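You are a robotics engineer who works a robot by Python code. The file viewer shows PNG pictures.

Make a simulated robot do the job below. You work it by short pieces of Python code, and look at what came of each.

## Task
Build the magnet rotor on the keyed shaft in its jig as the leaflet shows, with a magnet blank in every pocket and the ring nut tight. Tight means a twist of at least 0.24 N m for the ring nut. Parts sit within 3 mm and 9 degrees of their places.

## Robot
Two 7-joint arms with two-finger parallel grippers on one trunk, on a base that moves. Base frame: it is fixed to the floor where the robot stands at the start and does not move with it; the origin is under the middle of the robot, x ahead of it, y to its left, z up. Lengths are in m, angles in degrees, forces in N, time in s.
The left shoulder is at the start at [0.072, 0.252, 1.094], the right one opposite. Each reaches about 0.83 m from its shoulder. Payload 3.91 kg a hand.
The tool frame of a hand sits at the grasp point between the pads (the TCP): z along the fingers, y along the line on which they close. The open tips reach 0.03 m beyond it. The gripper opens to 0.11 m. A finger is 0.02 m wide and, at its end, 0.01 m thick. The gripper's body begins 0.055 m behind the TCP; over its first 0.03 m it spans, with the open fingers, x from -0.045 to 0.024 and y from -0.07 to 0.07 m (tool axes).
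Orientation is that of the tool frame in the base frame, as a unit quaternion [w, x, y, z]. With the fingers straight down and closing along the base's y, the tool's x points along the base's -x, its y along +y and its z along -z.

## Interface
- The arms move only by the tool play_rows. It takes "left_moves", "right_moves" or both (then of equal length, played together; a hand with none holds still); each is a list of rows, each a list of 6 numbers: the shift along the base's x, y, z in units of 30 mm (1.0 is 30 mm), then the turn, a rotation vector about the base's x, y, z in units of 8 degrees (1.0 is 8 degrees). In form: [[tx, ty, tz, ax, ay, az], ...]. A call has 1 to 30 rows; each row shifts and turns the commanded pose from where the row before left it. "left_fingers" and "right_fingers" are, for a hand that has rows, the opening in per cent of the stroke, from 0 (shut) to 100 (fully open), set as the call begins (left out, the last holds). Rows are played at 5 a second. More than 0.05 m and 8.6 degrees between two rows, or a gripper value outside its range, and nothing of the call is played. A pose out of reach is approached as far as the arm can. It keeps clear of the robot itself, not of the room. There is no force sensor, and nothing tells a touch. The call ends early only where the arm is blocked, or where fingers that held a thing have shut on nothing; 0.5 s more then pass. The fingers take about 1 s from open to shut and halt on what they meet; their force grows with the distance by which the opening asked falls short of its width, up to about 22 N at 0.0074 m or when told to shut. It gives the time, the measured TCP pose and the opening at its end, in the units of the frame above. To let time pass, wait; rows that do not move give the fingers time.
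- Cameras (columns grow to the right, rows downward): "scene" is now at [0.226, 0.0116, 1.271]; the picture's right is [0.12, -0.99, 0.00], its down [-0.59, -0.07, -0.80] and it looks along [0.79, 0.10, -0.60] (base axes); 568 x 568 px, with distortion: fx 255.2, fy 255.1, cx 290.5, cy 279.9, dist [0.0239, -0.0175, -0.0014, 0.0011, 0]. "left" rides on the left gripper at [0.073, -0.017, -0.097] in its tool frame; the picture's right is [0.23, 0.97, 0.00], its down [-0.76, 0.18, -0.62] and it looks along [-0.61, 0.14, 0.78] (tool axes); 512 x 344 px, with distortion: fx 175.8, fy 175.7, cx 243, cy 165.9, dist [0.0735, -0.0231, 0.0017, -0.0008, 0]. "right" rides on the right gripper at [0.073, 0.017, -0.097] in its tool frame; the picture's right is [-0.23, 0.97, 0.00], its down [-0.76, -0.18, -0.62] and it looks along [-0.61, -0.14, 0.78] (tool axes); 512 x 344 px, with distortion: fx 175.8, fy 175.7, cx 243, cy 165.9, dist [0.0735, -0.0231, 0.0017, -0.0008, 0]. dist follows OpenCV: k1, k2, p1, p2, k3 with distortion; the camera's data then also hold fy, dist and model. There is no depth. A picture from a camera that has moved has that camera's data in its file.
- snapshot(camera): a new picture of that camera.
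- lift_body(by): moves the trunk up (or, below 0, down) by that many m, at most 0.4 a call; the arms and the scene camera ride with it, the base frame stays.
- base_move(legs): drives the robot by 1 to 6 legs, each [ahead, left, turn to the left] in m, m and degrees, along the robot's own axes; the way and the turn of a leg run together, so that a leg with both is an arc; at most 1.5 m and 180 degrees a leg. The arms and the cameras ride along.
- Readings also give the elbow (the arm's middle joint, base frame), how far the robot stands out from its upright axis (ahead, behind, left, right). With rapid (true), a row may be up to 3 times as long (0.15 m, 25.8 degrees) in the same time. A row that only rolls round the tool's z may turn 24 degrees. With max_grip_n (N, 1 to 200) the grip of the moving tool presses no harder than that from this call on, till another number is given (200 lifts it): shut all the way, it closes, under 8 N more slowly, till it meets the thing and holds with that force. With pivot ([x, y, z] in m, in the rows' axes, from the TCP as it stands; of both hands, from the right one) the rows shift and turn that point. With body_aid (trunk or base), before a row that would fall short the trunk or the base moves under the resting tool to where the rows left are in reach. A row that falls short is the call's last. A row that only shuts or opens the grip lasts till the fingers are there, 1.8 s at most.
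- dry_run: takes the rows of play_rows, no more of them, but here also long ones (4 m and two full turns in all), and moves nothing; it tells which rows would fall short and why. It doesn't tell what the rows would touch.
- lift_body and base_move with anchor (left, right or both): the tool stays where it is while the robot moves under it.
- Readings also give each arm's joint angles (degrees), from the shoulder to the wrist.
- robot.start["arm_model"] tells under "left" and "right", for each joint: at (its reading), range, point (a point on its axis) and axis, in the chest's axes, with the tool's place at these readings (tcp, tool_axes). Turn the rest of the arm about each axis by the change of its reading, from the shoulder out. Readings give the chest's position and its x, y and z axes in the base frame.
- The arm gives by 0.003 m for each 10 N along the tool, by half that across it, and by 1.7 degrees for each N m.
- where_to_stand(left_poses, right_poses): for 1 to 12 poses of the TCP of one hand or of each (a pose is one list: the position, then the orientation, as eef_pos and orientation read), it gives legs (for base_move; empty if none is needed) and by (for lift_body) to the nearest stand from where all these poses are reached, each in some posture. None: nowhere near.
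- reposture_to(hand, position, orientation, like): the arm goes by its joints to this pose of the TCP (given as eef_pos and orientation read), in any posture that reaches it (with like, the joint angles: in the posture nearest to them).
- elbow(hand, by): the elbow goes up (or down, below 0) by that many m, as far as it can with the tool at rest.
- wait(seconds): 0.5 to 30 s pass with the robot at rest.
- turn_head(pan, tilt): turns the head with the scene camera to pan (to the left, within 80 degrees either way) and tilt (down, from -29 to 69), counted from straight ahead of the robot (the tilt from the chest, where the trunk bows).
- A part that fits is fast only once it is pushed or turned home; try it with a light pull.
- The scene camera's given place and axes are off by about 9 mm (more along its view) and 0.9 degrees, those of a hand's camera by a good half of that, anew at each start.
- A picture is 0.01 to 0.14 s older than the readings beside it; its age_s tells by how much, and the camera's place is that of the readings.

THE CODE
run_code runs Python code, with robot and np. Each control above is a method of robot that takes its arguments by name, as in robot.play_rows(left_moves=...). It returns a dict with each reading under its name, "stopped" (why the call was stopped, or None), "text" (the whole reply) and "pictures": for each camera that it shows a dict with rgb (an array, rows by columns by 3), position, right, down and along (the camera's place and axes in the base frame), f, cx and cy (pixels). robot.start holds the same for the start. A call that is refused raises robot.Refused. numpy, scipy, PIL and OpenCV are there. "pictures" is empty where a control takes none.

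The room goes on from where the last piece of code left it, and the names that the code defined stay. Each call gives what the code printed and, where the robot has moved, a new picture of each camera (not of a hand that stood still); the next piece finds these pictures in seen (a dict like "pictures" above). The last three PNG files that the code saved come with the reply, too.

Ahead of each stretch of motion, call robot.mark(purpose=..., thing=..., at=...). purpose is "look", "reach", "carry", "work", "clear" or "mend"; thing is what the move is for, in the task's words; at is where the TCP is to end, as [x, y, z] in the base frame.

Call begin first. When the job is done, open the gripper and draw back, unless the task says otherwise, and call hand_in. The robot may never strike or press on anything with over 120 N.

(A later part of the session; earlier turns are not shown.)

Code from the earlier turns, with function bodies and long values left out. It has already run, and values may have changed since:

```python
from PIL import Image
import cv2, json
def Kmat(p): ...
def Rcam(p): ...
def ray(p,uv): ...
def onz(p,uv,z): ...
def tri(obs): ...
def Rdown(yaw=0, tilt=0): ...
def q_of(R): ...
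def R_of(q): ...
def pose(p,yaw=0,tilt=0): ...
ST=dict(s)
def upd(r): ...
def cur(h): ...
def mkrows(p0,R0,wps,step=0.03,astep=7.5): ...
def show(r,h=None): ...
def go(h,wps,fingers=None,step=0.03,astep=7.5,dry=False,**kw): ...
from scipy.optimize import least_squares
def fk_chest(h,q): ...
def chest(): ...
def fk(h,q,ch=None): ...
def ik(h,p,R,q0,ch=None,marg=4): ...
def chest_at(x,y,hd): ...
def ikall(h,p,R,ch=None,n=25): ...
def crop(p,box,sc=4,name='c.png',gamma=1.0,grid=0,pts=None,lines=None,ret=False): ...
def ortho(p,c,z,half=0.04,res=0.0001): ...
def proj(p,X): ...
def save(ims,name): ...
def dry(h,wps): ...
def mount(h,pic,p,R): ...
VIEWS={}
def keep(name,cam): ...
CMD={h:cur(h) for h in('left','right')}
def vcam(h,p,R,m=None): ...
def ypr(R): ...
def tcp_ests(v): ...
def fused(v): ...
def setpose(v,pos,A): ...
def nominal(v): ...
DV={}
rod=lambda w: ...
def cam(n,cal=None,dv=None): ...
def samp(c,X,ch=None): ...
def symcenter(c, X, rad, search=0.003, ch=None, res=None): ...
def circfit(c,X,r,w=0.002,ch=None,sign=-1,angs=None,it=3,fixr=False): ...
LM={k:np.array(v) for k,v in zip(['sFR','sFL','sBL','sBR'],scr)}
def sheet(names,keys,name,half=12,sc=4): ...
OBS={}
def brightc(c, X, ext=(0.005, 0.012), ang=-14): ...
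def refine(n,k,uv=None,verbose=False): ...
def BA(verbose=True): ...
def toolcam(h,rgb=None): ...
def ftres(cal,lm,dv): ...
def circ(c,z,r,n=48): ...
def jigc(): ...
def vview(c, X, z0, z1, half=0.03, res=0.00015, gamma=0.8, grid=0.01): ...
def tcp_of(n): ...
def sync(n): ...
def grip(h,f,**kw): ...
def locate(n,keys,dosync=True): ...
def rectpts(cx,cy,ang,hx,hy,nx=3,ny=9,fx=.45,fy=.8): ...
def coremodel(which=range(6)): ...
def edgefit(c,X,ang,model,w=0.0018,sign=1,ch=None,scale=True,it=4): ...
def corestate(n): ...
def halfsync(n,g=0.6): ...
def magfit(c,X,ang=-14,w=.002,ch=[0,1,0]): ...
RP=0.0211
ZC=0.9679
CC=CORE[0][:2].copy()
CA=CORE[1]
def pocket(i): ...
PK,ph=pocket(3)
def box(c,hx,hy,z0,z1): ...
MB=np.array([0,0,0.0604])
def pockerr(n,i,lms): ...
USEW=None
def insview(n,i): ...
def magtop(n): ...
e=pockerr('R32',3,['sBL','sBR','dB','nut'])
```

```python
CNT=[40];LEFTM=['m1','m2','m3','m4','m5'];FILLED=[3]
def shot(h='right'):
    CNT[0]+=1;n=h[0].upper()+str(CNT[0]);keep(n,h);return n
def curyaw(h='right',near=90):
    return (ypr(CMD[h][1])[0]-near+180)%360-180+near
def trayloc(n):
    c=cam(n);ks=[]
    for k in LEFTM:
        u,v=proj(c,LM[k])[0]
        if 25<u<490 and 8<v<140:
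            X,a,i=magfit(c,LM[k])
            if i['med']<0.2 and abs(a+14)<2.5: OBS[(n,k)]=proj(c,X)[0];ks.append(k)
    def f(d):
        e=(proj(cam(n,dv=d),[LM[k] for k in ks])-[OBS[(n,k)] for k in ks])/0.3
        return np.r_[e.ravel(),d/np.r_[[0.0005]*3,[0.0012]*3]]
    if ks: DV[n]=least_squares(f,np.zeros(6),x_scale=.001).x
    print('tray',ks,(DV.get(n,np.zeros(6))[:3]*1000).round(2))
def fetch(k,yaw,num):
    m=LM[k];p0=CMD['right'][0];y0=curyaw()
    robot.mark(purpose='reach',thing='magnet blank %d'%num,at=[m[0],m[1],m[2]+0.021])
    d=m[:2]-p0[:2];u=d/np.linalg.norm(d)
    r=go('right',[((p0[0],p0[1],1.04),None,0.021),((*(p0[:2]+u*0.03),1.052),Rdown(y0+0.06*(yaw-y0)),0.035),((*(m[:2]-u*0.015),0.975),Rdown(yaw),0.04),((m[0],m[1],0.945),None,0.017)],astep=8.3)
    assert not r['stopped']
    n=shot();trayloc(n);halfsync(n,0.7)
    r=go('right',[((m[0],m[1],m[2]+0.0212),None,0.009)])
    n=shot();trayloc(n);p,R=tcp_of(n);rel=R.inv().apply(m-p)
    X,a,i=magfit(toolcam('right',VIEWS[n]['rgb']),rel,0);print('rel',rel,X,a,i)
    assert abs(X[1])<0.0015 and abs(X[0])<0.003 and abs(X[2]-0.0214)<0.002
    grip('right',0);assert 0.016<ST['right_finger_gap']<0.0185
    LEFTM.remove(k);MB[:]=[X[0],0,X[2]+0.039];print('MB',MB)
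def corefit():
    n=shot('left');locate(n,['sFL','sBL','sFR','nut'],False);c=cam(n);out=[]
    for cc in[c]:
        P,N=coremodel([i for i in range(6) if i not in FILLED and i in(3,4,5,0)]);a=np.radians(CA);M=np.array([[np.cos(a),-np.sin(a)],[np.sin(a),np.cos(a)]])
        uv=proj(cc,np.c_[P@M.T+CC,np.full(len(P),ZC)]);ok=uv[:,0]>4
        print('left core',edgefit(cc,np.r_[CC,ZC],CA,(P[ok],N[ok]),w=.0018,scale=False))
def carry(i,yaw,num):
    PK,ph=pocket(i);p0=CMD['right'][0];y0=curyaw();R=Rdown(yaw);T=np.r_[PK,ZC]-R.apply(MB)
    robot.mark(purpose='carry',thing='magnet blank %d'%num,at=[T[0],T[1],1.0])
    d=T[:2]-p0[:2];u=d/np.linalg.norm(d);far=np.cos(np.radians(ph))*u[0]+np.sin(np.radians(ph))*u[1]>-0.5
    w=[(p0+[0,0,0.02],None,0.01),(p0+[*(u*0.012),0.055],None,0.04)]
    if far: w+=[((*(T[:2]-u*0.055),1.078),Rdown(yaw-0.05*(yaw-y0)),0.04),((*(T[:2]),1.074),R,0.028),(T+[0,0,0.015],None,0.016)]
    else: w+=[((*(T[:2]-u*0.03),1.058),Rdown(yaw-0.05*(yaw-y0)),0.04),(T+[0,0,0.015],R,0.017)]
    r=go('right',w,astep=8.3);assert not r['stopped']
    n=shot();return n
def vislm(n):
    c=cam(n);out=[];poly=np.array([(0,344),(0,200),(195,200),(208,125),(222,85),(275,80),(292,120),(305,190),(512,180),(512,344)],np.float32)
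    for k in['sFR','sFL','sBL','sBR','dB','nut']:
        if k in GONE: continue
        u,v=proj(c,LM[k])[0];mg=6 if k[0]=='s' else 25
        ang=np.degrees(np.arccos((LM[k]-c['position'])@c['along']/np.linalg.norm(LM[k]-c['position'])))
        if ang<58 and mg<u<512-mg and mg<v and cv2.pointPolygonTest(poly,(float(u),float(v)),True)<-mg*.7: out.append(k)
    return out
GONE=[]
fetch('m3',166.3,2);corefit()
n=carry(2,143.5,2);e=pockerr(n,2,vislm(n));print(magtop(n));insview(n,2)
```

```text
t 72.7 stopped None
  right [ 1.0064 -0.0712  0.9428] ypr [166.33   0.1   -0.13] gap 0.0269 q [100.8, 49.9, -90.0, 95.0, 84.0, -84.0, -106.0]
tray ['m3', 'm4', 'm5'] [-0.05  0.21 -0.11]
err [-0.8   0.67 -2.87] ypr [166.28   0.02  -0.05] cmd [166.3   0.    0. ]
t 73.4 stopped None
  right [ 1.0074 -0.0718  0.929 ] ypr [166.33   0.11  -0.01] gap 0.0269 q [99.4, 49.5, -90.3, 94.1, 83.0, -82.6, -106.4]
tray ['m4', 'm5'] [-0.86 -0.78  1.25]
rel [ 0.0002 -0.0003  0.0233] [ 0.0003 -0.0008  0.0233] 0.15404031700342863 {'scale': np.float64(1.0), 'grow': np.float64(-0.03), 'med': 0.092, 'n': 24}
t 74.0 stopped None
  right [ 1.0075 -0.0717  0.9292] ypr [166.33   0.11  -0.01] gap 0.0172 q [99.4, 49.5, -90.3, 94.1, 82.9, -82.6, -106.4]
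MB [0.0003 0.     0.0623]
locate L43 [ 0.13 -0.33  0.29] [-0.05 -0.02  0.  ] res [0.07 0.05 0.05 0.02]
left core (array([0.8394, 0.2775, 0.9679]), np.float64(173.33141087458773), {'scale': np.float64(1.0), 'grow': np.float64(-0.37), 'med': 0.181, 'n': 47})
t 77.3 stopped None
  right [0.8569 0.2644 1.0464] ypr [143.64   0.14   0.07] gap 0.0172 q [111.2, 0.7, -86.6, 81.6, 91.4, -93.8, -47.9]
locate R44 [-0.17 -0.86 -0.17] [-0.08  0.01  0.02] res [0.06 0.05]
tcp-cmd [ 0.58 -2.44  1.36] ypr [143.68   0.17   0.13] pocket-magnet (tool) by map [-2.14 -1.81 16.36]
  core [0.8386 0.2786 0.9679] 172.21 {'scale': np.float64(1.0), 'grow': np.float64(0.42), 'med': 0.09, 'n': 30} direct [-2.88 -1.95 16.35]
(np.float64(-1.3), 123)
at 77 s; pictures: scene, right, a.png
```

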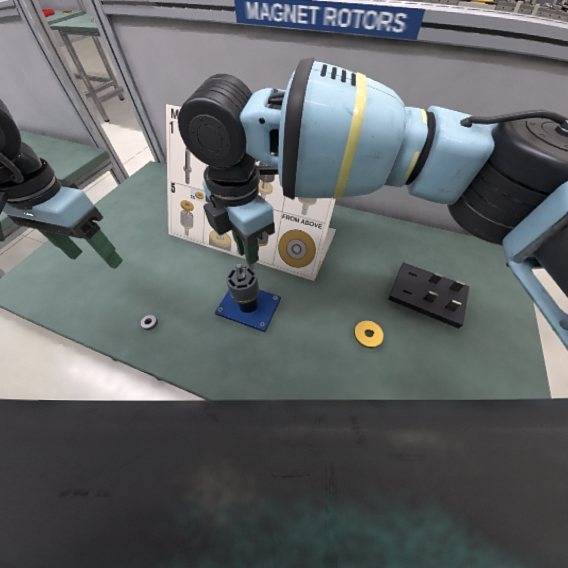

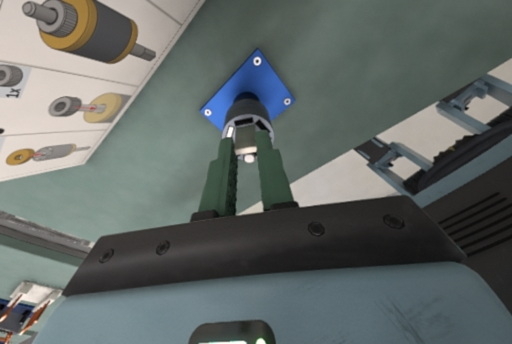

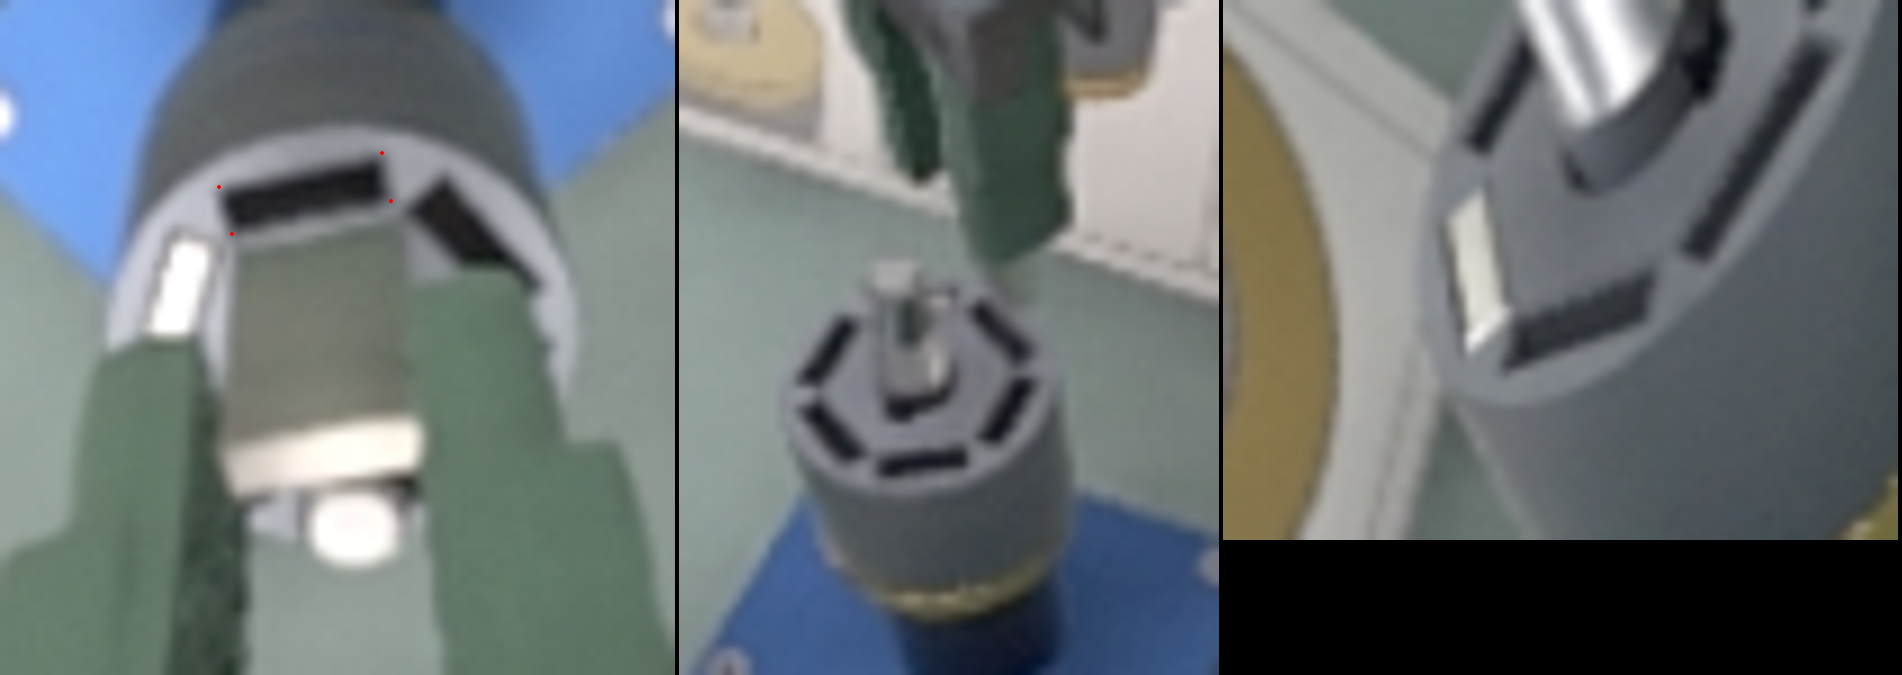

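```python
def magbot(n,z,plot=False):
    tc=toolcam('right',VIEWS[n]['rgb']);xs=np.linspace(-.003,.0065,96);G=np.stack(np.broadcast_arrays(xs[:,None],np.linspace(-.007,.007,29)[None,:],z),-1)
    I=np.stack([samp(tc,G,ch).mean(1) for ch in np.eye(3)],1)
    if plot:
        for x,i in list(zip(xs,I))[::4]:print(round(x*1000,1),i.round(0))
    return xs,I
magbot('R28',.0604,True);print();magbot('R44',.0623,True)
def mv(n,z,x=0):
    tc=toolcam('right',VIEWS[n]['rgb']);return crop(tc,(222,110,272,162),9,ret=True,gamma=.7,pts=proj(tc,box((x,0),.0025,.009,z,z+.039)))
save([mv('R41',.0233,.0003),mv('R42',.0233,.0003),mv('R44',.0233,.0003),mv('R28',.0214)],'a.png')
for p,R in tcp_ests(VIEWS['R42']):print(p)
```

```text
-3.0 [77. 86. 76.]
-2.6 [77. 85. 75.]
-2.2 [76. 85. 75.]
-1.8 [76. 84. 74.]
-1.4 [75. 84. 74.]
-1.0 [75. 84. 74.]
-0.6 [74. 83. 73.]
-0.2 [73. 81. 72.]
0.2 [72. 80. 71.]
0.6 [70. 78. 70.]
1.0 [69. 77. 70.]
1.4 [70. 77. 71.]
1.8 [72. 78. 73.]
2.2 [74. 79. 76.]
2.6 [75. 79. 78.]
3.0 [73. 76. 76.]
3.4 [67. 69. 70.]
3.8 [57. 59. 61.]
4.2 [45. 47. 49.]
4.6 [34. 34. 37.]
5.0 [24. 25. 27.]
5.4 [18. 18. 21.]
5.8 [16. 16. 18.]
6.2 [16. 16. 18.]

-3.0 [76. 83. 73.]
-2.6 [76. 83. 73.]
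-2.2 [75. 82. 72.]
-1.8 [74. 80. 71.]
-1.4 [72. 78. 70.]
-1.0 [70. 76. 68.]
-0.6 [69. 75. 69.]
-0.2 [72. 78. 72.]
0.2 [79. 85. 81.]
0.6 [90. 95. 93.]
1.0 [101. 105. 105.]
1.4 [105. 109. 110.]
1.8 [101. 104. 106.]
2.2 [88. 90. 93.]
2.6 [69. 71. 74.]
3.0 [50. 52. 54.]
3.4 [34. 35. 38.]
3.8 [23. 24. 26.]
4.2 [18. 18. 20.]
4.6 [16. 16. 17.]
5.0 [15. 15. 17.]
5.4 [14. 14. 15.]
5.8 [12. 12. 14.]
6.2 [12. 11. 13.]
[ 1.0091 -0.0712  0.9282]
[ 1.0074 -0.0718  0.929 ]
[ 1.0072 -0.0718  0.9275]
[ 1.0073 -0.0722  0.9278]
at 77 s; pictures: a.png
```

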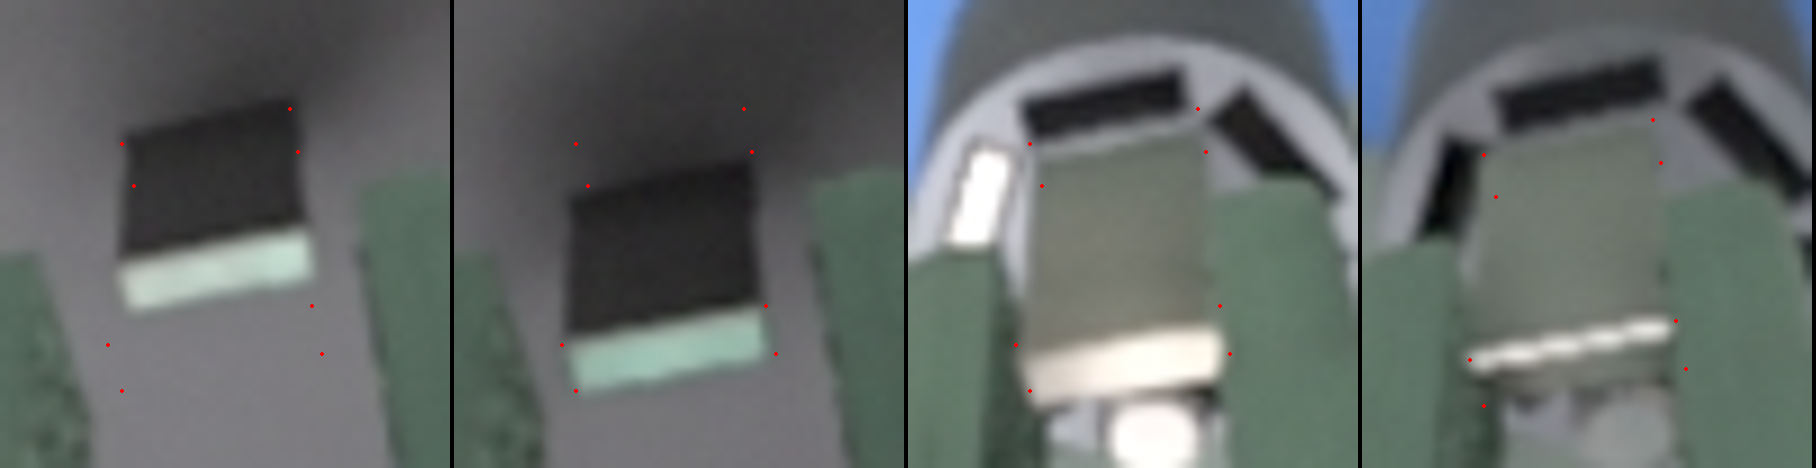

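```python
print({n:VIEWS[n]['age_s'] for n in VIEWS if n[0]=='R'})
for i in range(8):
    keep('Rt','right');X=refine('Rt','sBR');print(VIEWS['Rt']['age_s'],OBS[('Rt','sBR')],VIEWS['Rt']['position'])
OBS.pop(('Rt','sBR'));print(OBS[('R44','sBR')],VIEWS['R44']['position'])
print(robot.snapshot(camera='right')['text'])
```

```text
{'R2': 0.128, 'R3': 0.115, 'R6': 0.138, 'R10': 0.14, 'R13': 0.125, 'R15': 0.126, 'R16': 0.127, 'R17': 0.111, 'R18': 0.111, 'R19': 0.128, 'R20': 0.113, 'R21': 0.113, 'R22': 0.114, 'R23': 0.131, 'R24': 0.132, 'R25': 0.133, 'R26': 0.133, 'R27': 0.133, 'R28': 0.118, 'R29': 0.118, 'R30': 0.135, 'R31': 0.135, 'R32': 0.135, 'R41': 0.12, 'R42': 0.137, 'R44': 0.121}
0.121 [256.7821  60.8261] [0.9047 0.2067 1.1445]
0.121 [256.783   60.8267] [0.9047 0.2067 1.1445]
0.121 [256.7832  60.8257] [0.9047 0.2067 1.1445]
0.121 [256.7824  60.8327] [0.9047 0.2067 1.1445]
0.121 [256.7843  60.8308] [0.9047 0.2067 1.1445]
0.121 [256.7816  60.8313] [0.9047 0.2067 1.1445]
0.121 [256.7833  60.8316] [0.9047 0.2067 1.1445]
0.121 [256.785   60.8329] [0.9047 0.2067 1.1445]
[256.7819  60.829 ] [0.9047 0.2067 1.1445]
taken
at 77 s; pictures: none, as the robot has not moved
```

```python
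for k in['m3','m4','m1']:
    print(k,[ (magfit(setpose(VIEWS[n],cam('R26')['position'],Rcam(cam('R26'))),LM[k])[0]) for n in['R26','R27']])
for k in['sBL','sBR','dB','nut']:print(k,OBS[('R31',k)],OBS[('R32',k)])
print(tcp_of('R31')[0],tcp_of('R32')[0])
for n in['R18','R19']:
    print(circfit(setpose(VIEWS[n],cam('R18')['position'],Rcam(cam('R18'))),np.r_[LM['core'][:2],.8585],.029,.003,sign=0,angs=np.arange(110,210,2),fixr=True)[:3])
```

```text
m3 [array([ 1.0073, -0.0723,  0.9066]), array([ 1.008 , -0.0721,  0.9066])]
m4 [array([ 0.9964, -0.1157,  0.9066]), array([ 0.997 , -0.1158,  0.9066])]
m1 [array([ 0.9419, -0.1025,  0.9066]), array([ 0.9422, -0.1025,  0.9066])]
sBL [215.8204  75.8333] [216.0033  76.886 ]
sBR [294.7023 101.7762] [295.1434 102.7649]
dB [424.22   146.2289] [424.8649 147.0629]
nut [110.7358 149.8598] [110.356  150.8904]
[0.857  0.2855 1.002 ] [0.8572 0.2861 1.0006]
(array([ 1.1113, -0.1935,  0.8585]), np.float64(0.029), np.float64(0.10369745546514632))
(array([ 1.1118, -0.1932,  0.8585]), np.float64(0.029), np.float64(0.09693069914848418))
at 77 s; pictures: none, as the robot has not moved
```

```python
def go(h,wps,fingers=None,step=0.03,astep=7.5,settle=1,**kw):
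    p0,R0=CMD[h];rows,p1,R1=mkrows(p0,R0,wps,step,astep);rows+=[[0.]*6]*settle
    assert len(rows)<=30,len(rows)
    a={h+'_moves':rows}
    if fingers is not None:a[h+'_fingers']=fingers
    r=upd(robot.play_rows(**a,**kw)); CMD[h]=(p1,R1);show(r,h)
    if r['stopped']: print(r['text']); CMD[h]=cur(h)
    return r
MB[:]=[-0.001,0,0.0612]
e=pockerr('R44',2,['sBL','sBR','sFR'])
r=go('right',[(CMD['right'][0]+e*[.8,.8,1]+[0,0,0.0025],None,0.007)])
n=shot();e=pockerr(n,2,['sBL','sBR','sFR']);insview(n,2)
```

```text
locate R44 [-0.17 -0.8  -0.38] [-0.08  0.    0.01] res [0.09 0.13 0.15]
tcp-cmd [ 0.6  -2.37  1.16] ypr [143.68   0.17   0.12] pocket-magnet (tool) by map [-0.82 -1.72 17.2 ]
  core [0.8387 0.2786 0.9679] 172.26 {'scale': np.float64(1.0), 'grow': np.float64(0.39), 'med': 0.093, 'n': 30} direct [-1.46 -1.94 17.2 ]
t 78.2 stopped None
  right [0.8565 0.2659 1.03  ] ypr [143.64   0.11  -0.04] gap 0.0172 q [109.9, 0.3, -87.5, 81.2, 90.1, -92.7, -47.8]
locate R45 [-0.06 -0.21  0.95] [0.01 0.03 0.01] res [0.28 0.24 0.17]
tcp-cmd [-0.09 -1.42  1.23] ypr [143.63   0.14   0.  ] pocket-magnet (tool) by map [1.24 0.23 2.57]
  core [0.8394 0.2778 0.9679] 171.77 {'scale': np.float64(1.0), 'grow': np.float64(-0.06), 'med': 0.055, 'n': 17} direct [1.59 0.41 2.57]
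at 78 s; pictures: scene, right, a.png
```

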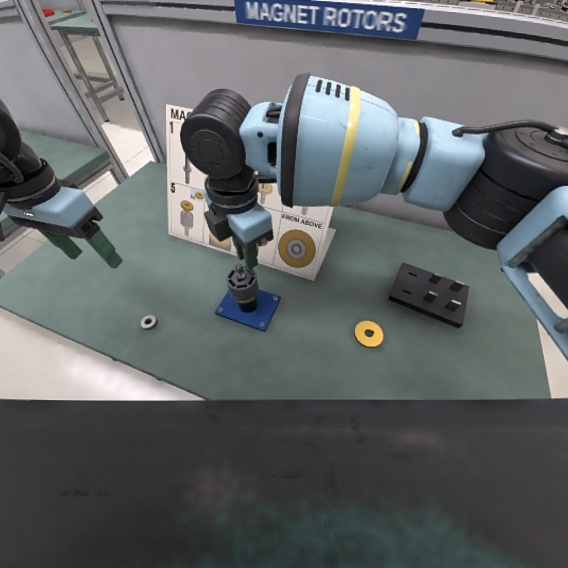

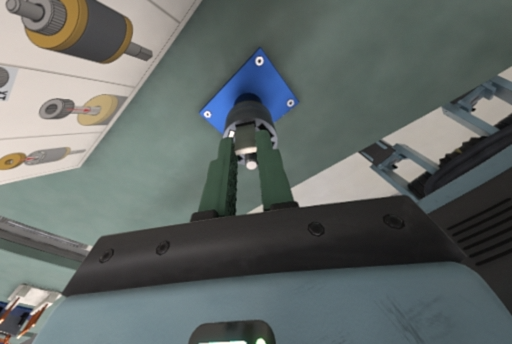

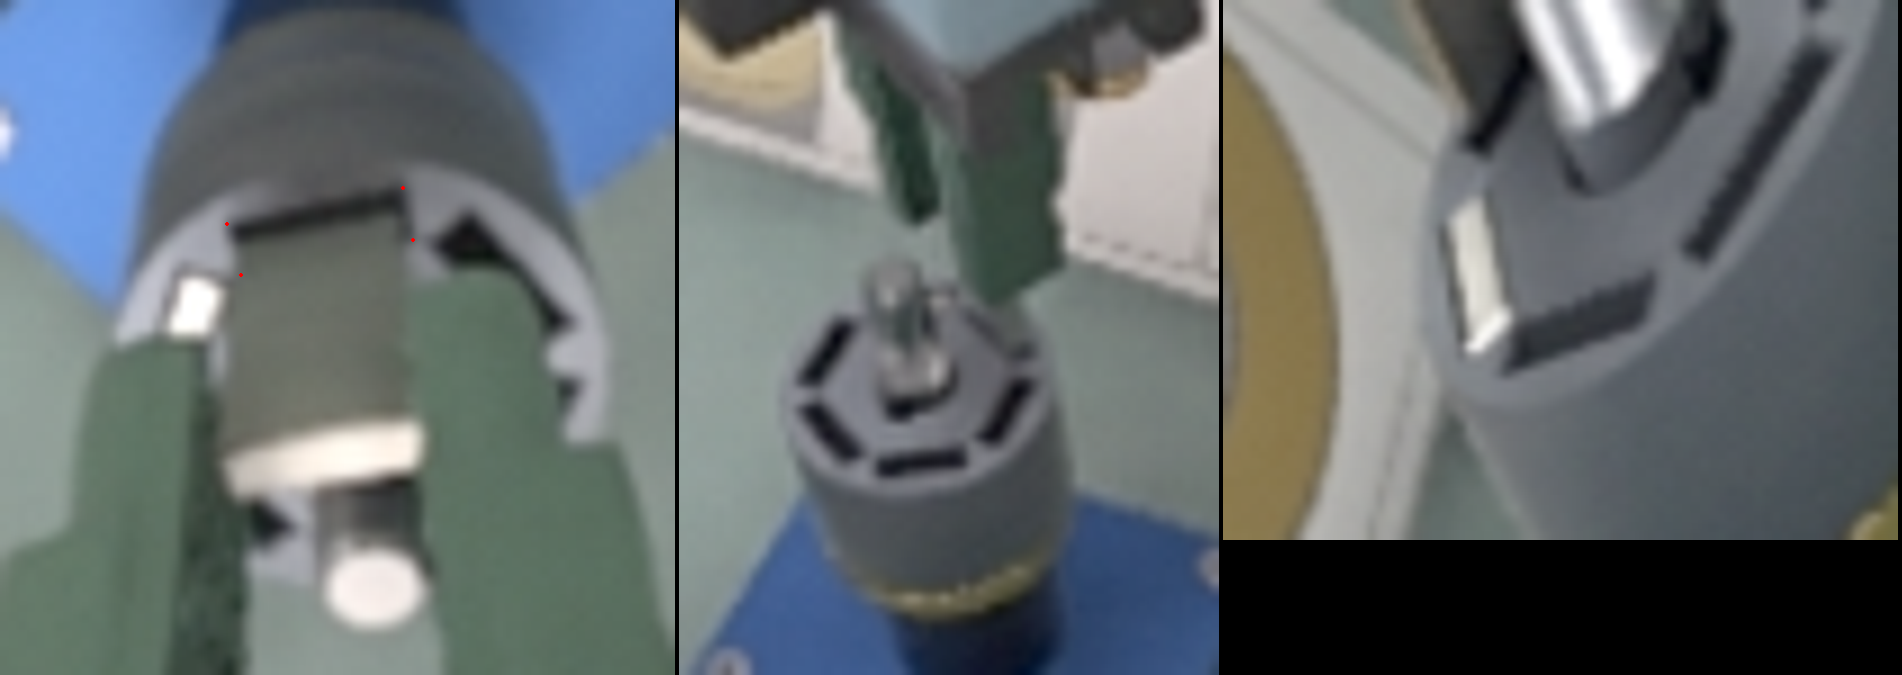

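```python
MB[:]=[0.0004,0,0.0612]
def topshift(n0,n1):
    out=[]
    for n in(n0,n1):
        tc=toolcam('right',VIEWS[n]['rgb']);xs=np.linspace(-.003,.009,121);G=np.stack(np.broadcast_arrays(xs[:,None],np.linspace(-.006,.006,25)[None,:],0.0214),-1)
        out.append(xs[np.gradient(samp(tc,G).mean(1)).argmin()]*1000)
    return round(out[0],2),round(out[1],2)
def insert(i,lms,n0,num,corr=(0,0)):
    p=CMD['right'][0];p0,R=tcp_of(n0);h=(p0+R.apply(MB))[2]-ZC-0.0005
    r=go('right',[(p+[corr[0],corr[1],-0.0005],None,0.002),(p+[corr[0],corr[1],-h-0.005],None,0.0022)],settle=0)
    n=shot();e=pockerr(n,i,lms);a,b=topshift(n0,n);print('top',a,b);insview(n,i)
    if not(e[2]>0.003 and abs(a-b)<0.5 and not r['stopped']): print('NOT IN');return False
    p1,_=tcp_of(n);p=CMD['right'][0];r=go('right',[(p+[0.5*e[0],0.5*e[1],0.9998-p1[2]],None,0.006)],settle=0)
    n=shot();e=pockerr(n,i,lms);a,b=topshift(n0,n);print('top',a,b);insview(n,i)
    if not(e[2]>0.024 and abs(a-b)<0.7 and not r['stopped']): print('STUCK');return False
    robot.mark(purpose='clear',thing='magnet blank %d'%num,at=[p[0],p[1],1.04])
    grip('right',25);n=shot();insview(n,i);FILLED.append(i);return True
print(insert(2,['sBL','sBR','sFR'],n,2))
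```

```text
t 79.4 stopped None
  right [0.8556 0.267  1.0256] ypr [143.64   0.14   0.07] gap 0.0172 q [109.3, 0.2, -87.8, 81.2, 89.6, -92.3, -47.9]
locate R46 [ 0.61 -0.52  0.07] [-0.03 -0.05 -0.01] res [0.08 0.19 0.09]
tcp-cmd [-0.25 -0.86  1.78] ypr [143.69   0.23   0.1 ] pocket-magnet (tool) by map [ 0.23  0.5  -3.95]
top 1.9 1.8
t 80.7 stopped None
  right [0.8555 0.2668 0.9988] ypr [143.64   0.14   0.07] gap 0.0172 q [107.0, 0.1, -89.2, 80.9, 87.6, -90.6, -48.1]
locate R47 [ 0.04 -0.7   0.81] [-0.03  0.02  0.02] res [0.17 0.2  0.16]
tcp-cmd [ 0.01 -0.89  2.71] ypr [143.64   0.14   0.12] pocket-magnet (tool) by map [  0.05   0.41 -28.36]
top 1.9 2.0
t 81.3 stopped None
  right [0.8557 0.2672 0.9988] ypr [143.64   0.11  -0.04] gap 0.0281 q [107.0, 0.2, -89.2, 81.0, 87.5, -90.5, -48.0]
True
at 81 s; pictures: scene, right, a.png
```

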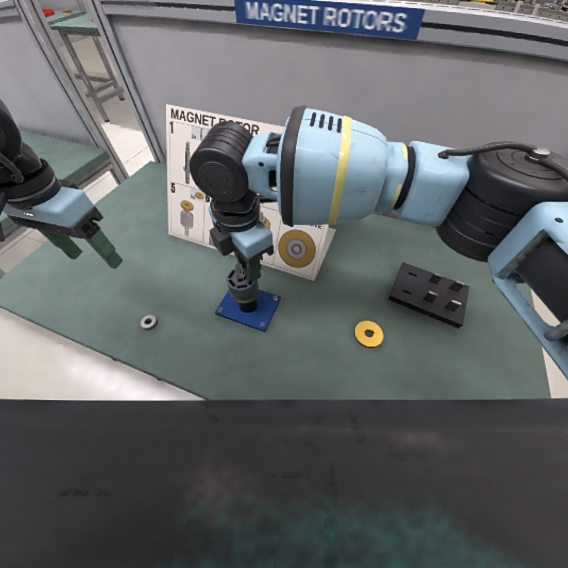

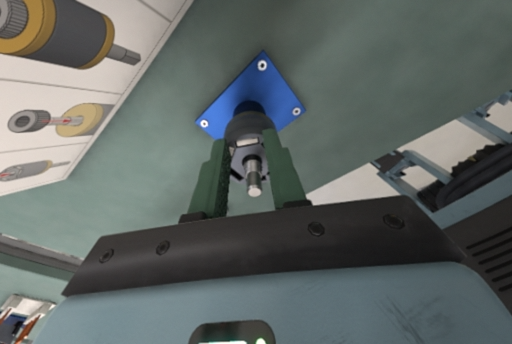

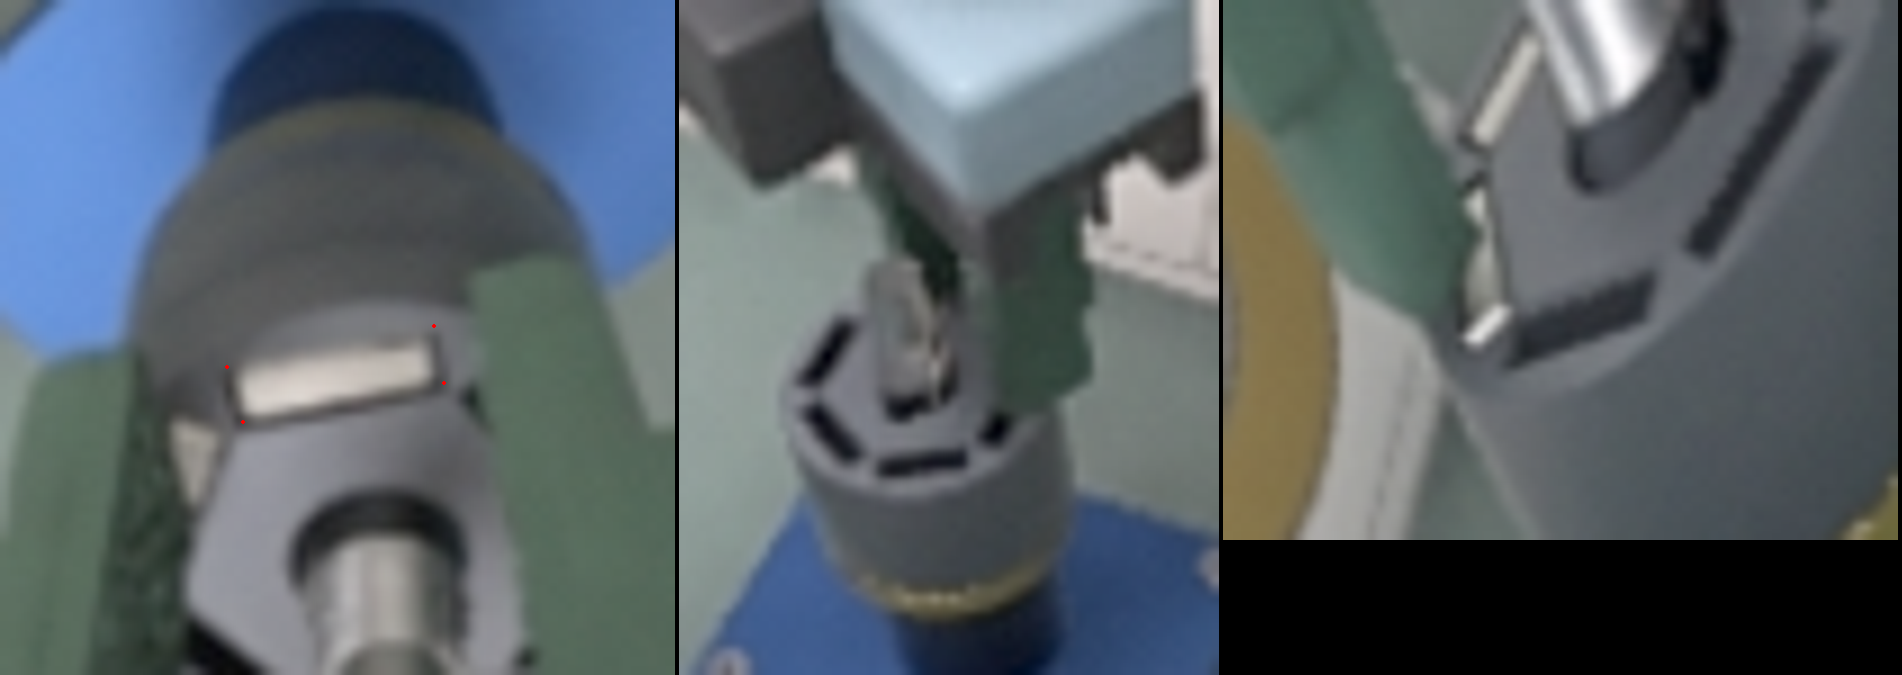

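```python
def fetch(k,yaw,num):
    m=LM[k];p0=CMD['right'][0];y0=curyaw()
    robot.mark(purpose='reach',thing='magnet blank %d'%num,at=[m[0],m[1],m[2]+0.021])
    d=m[:2]-p0[:2];u=d/np.linalg.norm(d)
    r=go('right',[((p0[0],p0[1],1.042),None,0.023),((*(p0[:2]+u*0.03),1.053),Rdown(y0+0.06*(yaw-y0)),0.035),((*(m[:2]-u*0.015),0.975),Rdown(yaw),0.04),((m[0],m[1],0.945),None,0.017)],astep=8.3)
    assert not r['stopped']
    n=shot();trayloc(n);halfsync(n,0.7)
    r=go('right',[((m[0],m[1],m[2]+0.0212),None,0.009)],settle=0)
    n=shot();trayloc(n);p,R=tcp_of(n);rel=R.inv().apply(m-p)
    X,a,i=magfit(toolcam('right',VIEWS[n]['rgb']),rel,0);print('rel',rel,X,a,i)
    assert abs(X[1])<0.0015 and abs(X[0])<0.003 and abs(X[2]-0.0214)<0.003
    grip('right',0);assert 0.016<ST['right_finger_gap']<0.0185
    LEFTM.remove(k);n=shot();trayloc(n);p,R=tcp_of(n);rel=R.inv().apply(m-p);MB[:]=[rel[0],0,rel[2]+0.039];print(n,'MB',MB,'top edge',topshift(n,n)[0]);return n
def hoverview(n,i):
    e=pockerr(n,i,vislm(n));print(vislm(n),'top edge',topshift(n,n)[0]);insview(n,i);save([mv(ng,MB[2]-.039,MB[0]),mv(n,MB[2]-.039,MB[0])],'b.png');return e
ng=fetch('m4',166.3,3);corefit()
n=carry(1,83.3,3);USEW=[0,1];e=hoverview(n,1)
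```

```text
t 84.7 stopped None
  right [ 0.9982 -0.116   0.9468] ypr [166.45  -0.23   0.03] gap 0.0282 q [101.0, 56.7, -90.0, 98.7, 84.7, -83.9, -109.3]
tray ['m4', 'm5'] [-0.81  1.24  0.26]
err [0.35 1.47 2.95] ypr [166.39  -0.23  -0.08] cmd [166.3   0.    0. ]
t 85.6 stopped None
  right [ 0.9962 -0.1169  0.9265] ypr [166.45  -0.23   0.03] gap 0.0282 q [98.9, 56.6, -90.6, 98.2, 83.2, -81.9, -109.5]
tray [] [0. 0. 0.]
rel [-0.0001 -0.0012  0.0204] [0.0011 0.0002 0.0204] -0.6224387377275171 {'scale': np.float64(1.0), 'grow': np.float64(-0.12), 'med': 0.07, 'n': 24}
t 86.2 stopped None
  right [ 0.9961 -0.1166  0.9269] ypr [166.45  -0.23   0.03] gap 0.0167 q [98.9, 56.6, -90.5, 98.2, 83.2, -81.9, -109.5]
tray ['m5'] [-0.13  0.51  0.04]
R51 MB [0.0002 0.     0.0599] top edge 2.6
locate L52 [ 0.09 -0.3   0.25] [-0.05 -0.01 -0.01] res [0.04 0.02 0.02 0.03]
left core (array([0.8396, 0.2775, 0.9679]), np.float64(173.31894612439208), {'scale': np.float64(1.0), 'grow': np.float64(-0.18), 'med': 0.176, 'n': 47})
t 89.8 stopped None
  right [0.837  0.2557 1.0413] ypr [83.51 -0.08  0.09] gap 0.0167 q [110.9, 2.0, -86.8, 86.7, 91.5, -93.2, 16.1]
locate R53 [-0.09  0.   -0.13] [-0.    0.01 -0.02] res [0.1  0.12]
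tcp-cmd [ 0.46 -0.97 -1.39] ypr [83.52 -0.07  0.1 ] pocket-magnet (tool) by map [-0.82  0.43 13.61]
  core [0.8393 0.2779 0.9679] 173.48 {'scale': np.float64(1.0), 'grow': np.float64(-0.1), 'med': 0.044, 'n': 27} direct [-1.14 -0.04 13.61]
['sFR', 'sBR'] top edge 2.0
at 90 s; pictures: scene, right, a.png, b.png
```

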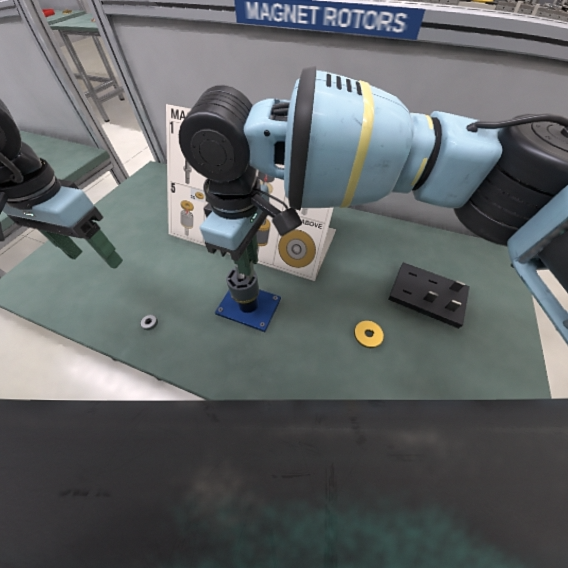

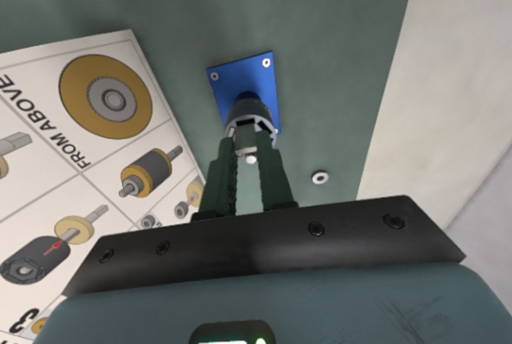

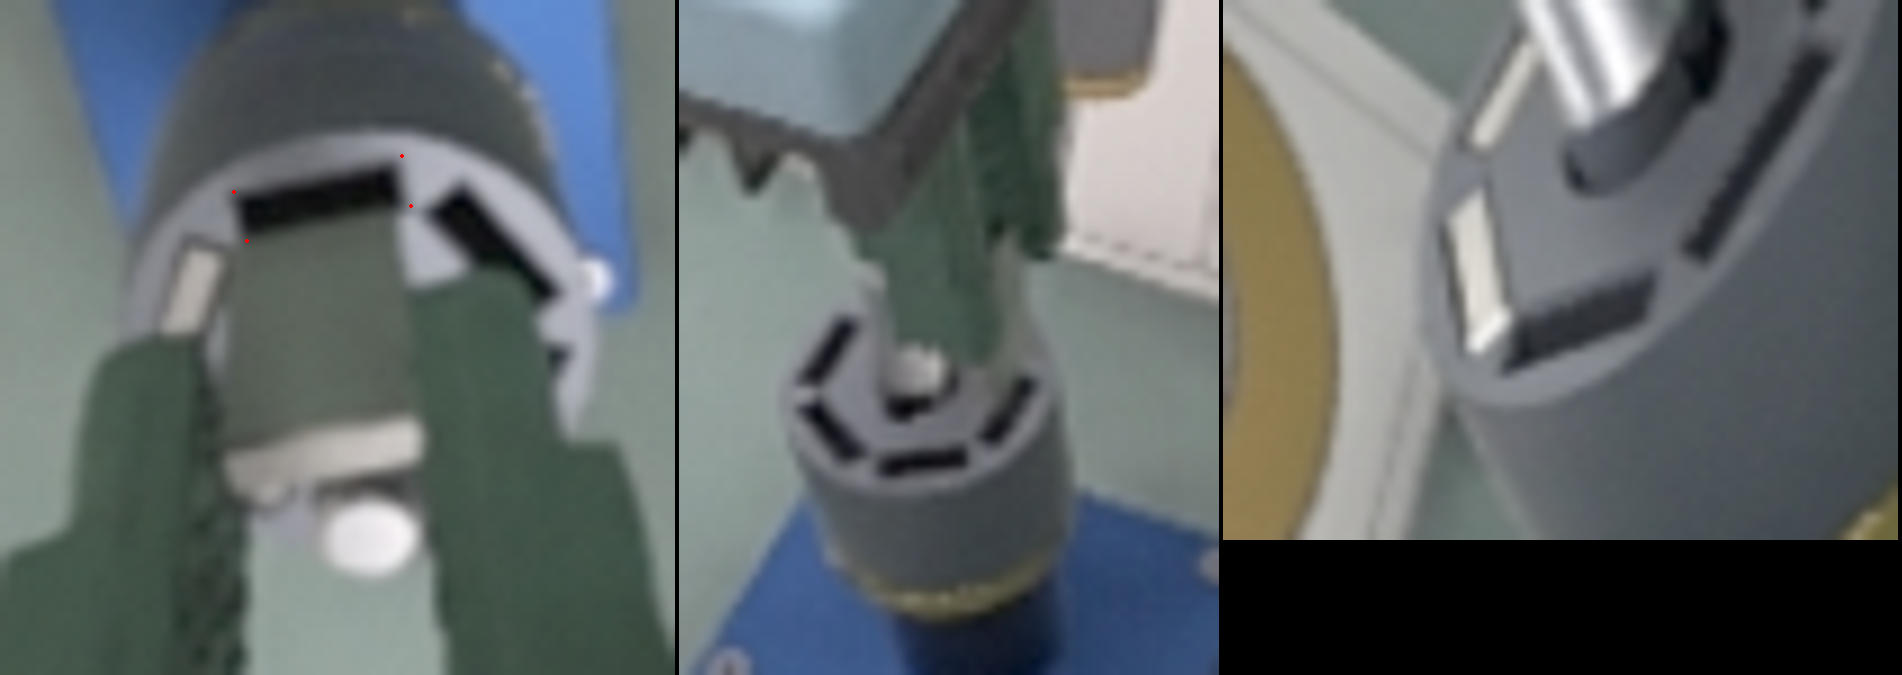

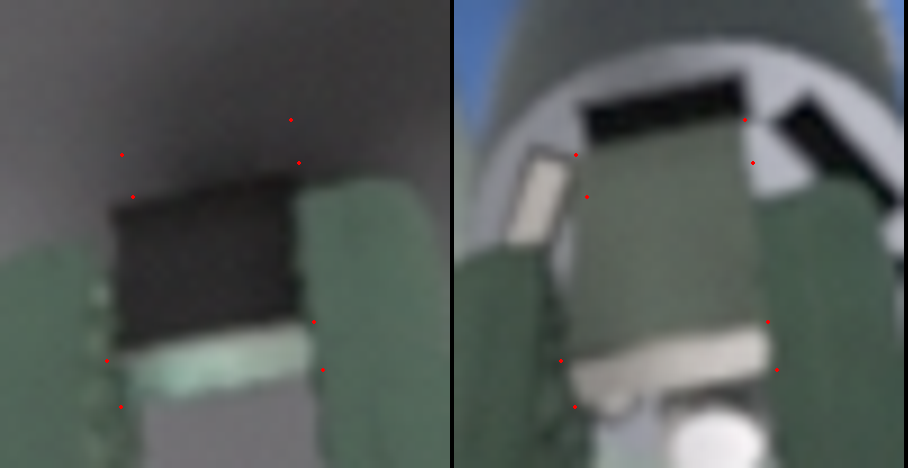

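```python
CC=np.array([0.8392,0.2778]);CA=173.4
def approach(n,i,lms,num,g=0.8):
    global USEW
    e=pockerr(n,i,lms)
    r=go('right',[(CMD['right'][0]+e*[g,g,1]+[0,0,0.0027],None,0.007)])
    n=shot();u=USEW;USEW=[i];e=pockerr(n,i,lms);insview(n,i);Image.open('a.png').save('b.png');ok=False
    if np.linalg.norm(e[:2])<1.2e-3: ok=insert(i,lms,n,num,corr=e[:2]*0.9)
    USEW=u;return n,ok
n,ok=approach(n,1,['sFR','sBR','nut'],3);print(ok)
```

```text
locate R53 [-0.08 -0.09  0.07] [ 0.02  0.02 -0.04] res [0.08 0.14 0.09]
tcp-cmd [ 0.48 -1.04 -1.17] ypr [83.5  -0.09  0.11] pocket-magnet (tool) by map [-1.05  0.12 13.83]
  core [0.8393 0.278  0.9679] 173.52 {'scale': np.float64(1.0), 'grow': np.float64(-0.11), 'med': 0.044, 'n': 25} direct [-1.23 -0.04 13.83]
t 90.7 stopped None
  right [0.8349 0.2571 1.0303] ypr [83.03 -0.15  0.17] gap 0.0167 q [109.9, 1.9, -87.5, 86.9, 90.5, -92.5, 16.9]
locate R54 [ 0.19 -0.66  0.19] [-0.01  0.   -0.03] res [0.09 0.14 0.14]
tcp-cmd [-0.69 -1.69 -0.8 ] ypr [82.98 -0.05  0.07] pocket-magnet (tool) by map [-0.97 -0.95  3.07]
False
at 91 s; pictures: scene, right, a.png, b.png
```

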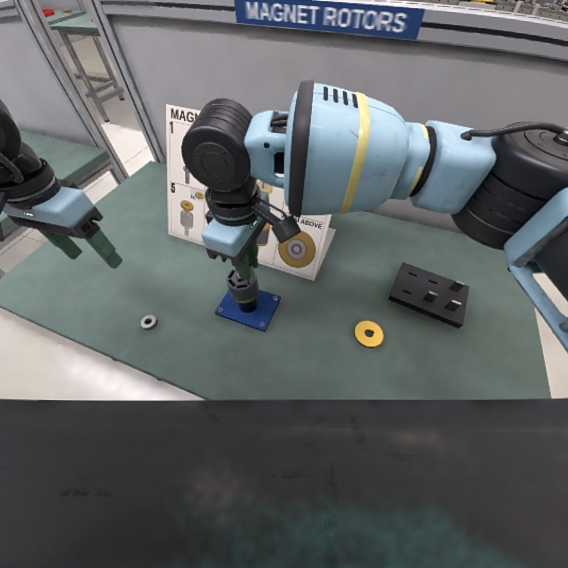

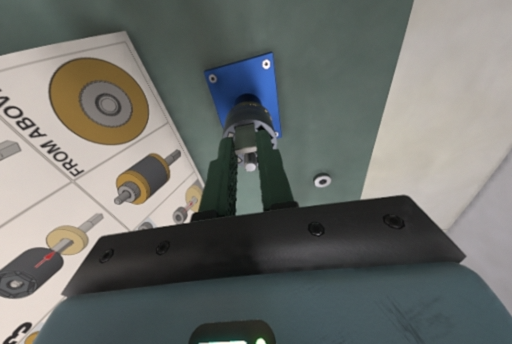

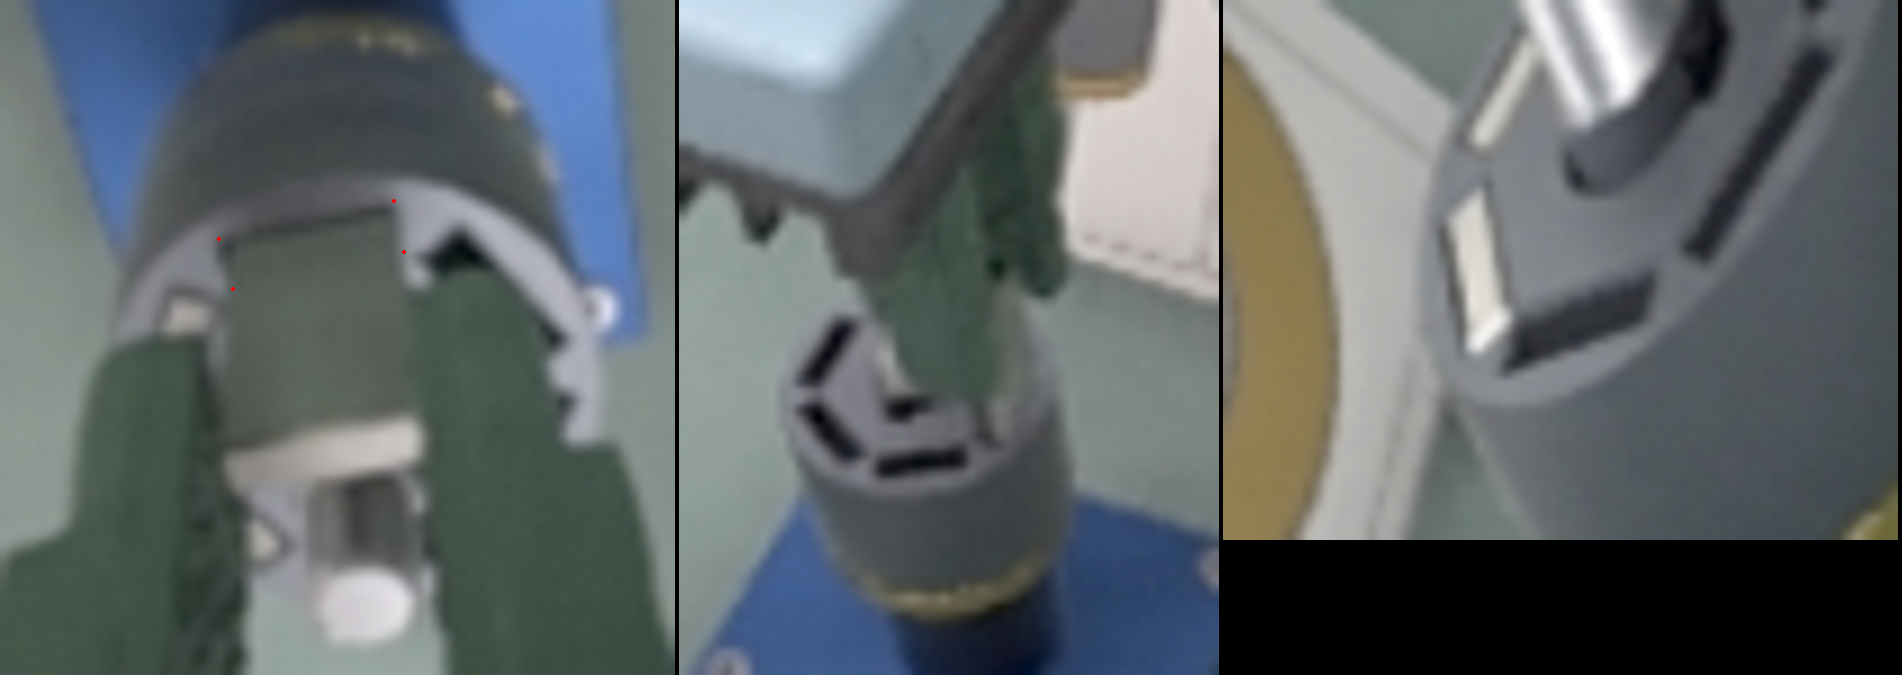

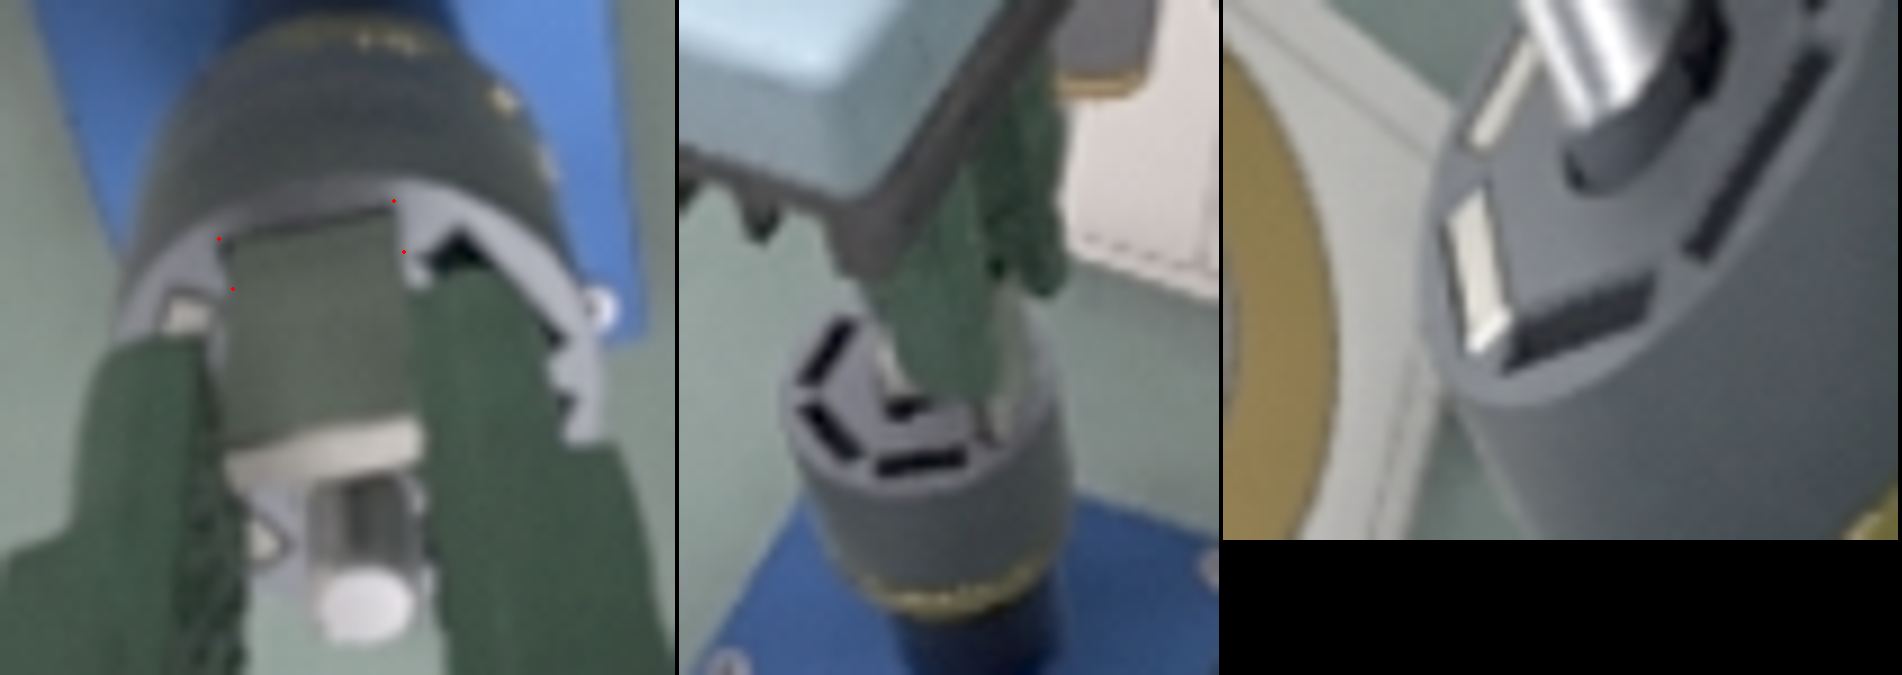

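```python
def nudge(n,i,lms,num,g=0.85):
    global USEW
    u=USEW;USEW=[i];e=pockerr(n,i,lms)
    r=go('right',[(CMD['right'][0]+e*[g,g,0]+[0,0,min(0,e[2]+0.002)],None,0.007)],settle=2)
    n=shot();e=pockerr(n,i,lms);insview(n,i);Image.open('a.png').save('b.png');ok=False
    if np.linalg.norm(e[:2])<0.8e-3: ok=insert(i,lms,n,num,corr=e[:2]*0.7)
    USEW=u;return n,ok
n,ok=nudge(n,1,['sFR','sBR','nut'],3);print(ok)
```

```text
locate R54 [ 0.2  -0.66  0.19] [-0.01  0.   -0.03] res [0.08 0.14 0.14]
tcp-cmd [-0.69 -1.69 -0.8 ] ypr [82.98 -0.05  0.07] pocket-magnet (tool) by map [-0.97 -0.94  3.07]
t 91.4 stopped None
  right [0.8371 0.258  1.0299] ypr [82.94 -0.08  0.09] gap 0.0167 q [109.7, 1.7, -87.6, 86.5, 90.3, -92.4, 16.7]
locate R55 [-0.55 -0.71  0.19] [-0.02  0.06 -0.03] res [0.05 0.11 0.14]
tcp-cmd [-0.74 -1.36 -0.95] ypr [82.97 -0.06  0.11] pocket-magnet (tool) by map [ 0.2  -0.28  1.85]
t 92.6 stopped None
  right [0.8376 0.2567 1.0219] ypr [83.03 -0.15  0.17] gap 0.0167 q [109.1, 1.9, -87.9, 86.8, 89.8, -91.9, 16.7]
locate R56 [-0.37 -0.47  0.1 ] [-0.    0.05 -0.05] res [0.02 0.16 0.13]
tcp-cmd [-0.6  -1.83 -0.83] ypr [82.98 -0.14  0.14] pocket-magnet (tool) by map [-0.33  0.09 -4.38]
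top 2.1 2.1
t 93.8 stopped None
  right [0.8372 0.257  0.9997] ypr [83.03 -0.08  0.09] gap 0.0167 q [106.9, 1.9, -89.4, 86.5, 87.8, -90.4, 16.4]
locate R57 [-0.55 -0.6   0.04] [-0.01  0.05 -0.02] res [0.1  0.09 0.12]
tcp-cmd [-0.15 -1.92 -0.2 ] ypr [82.99 -0.04  0.16] pocket-magnet (tool) by map [ -0.31   0.55 -27.4 ]
top 2.1 2.6
t 94.5 stopped None
  right [0.8367 0.2571 0.9997] ypr [83.03 -0.15  0.17] gap 0.0276 q [106.9, 1.9, -89.3, 86.5, 87.8, -90.3, 16.4]
True
at 94 s; pictures: scene, right, b.png, a.png
```

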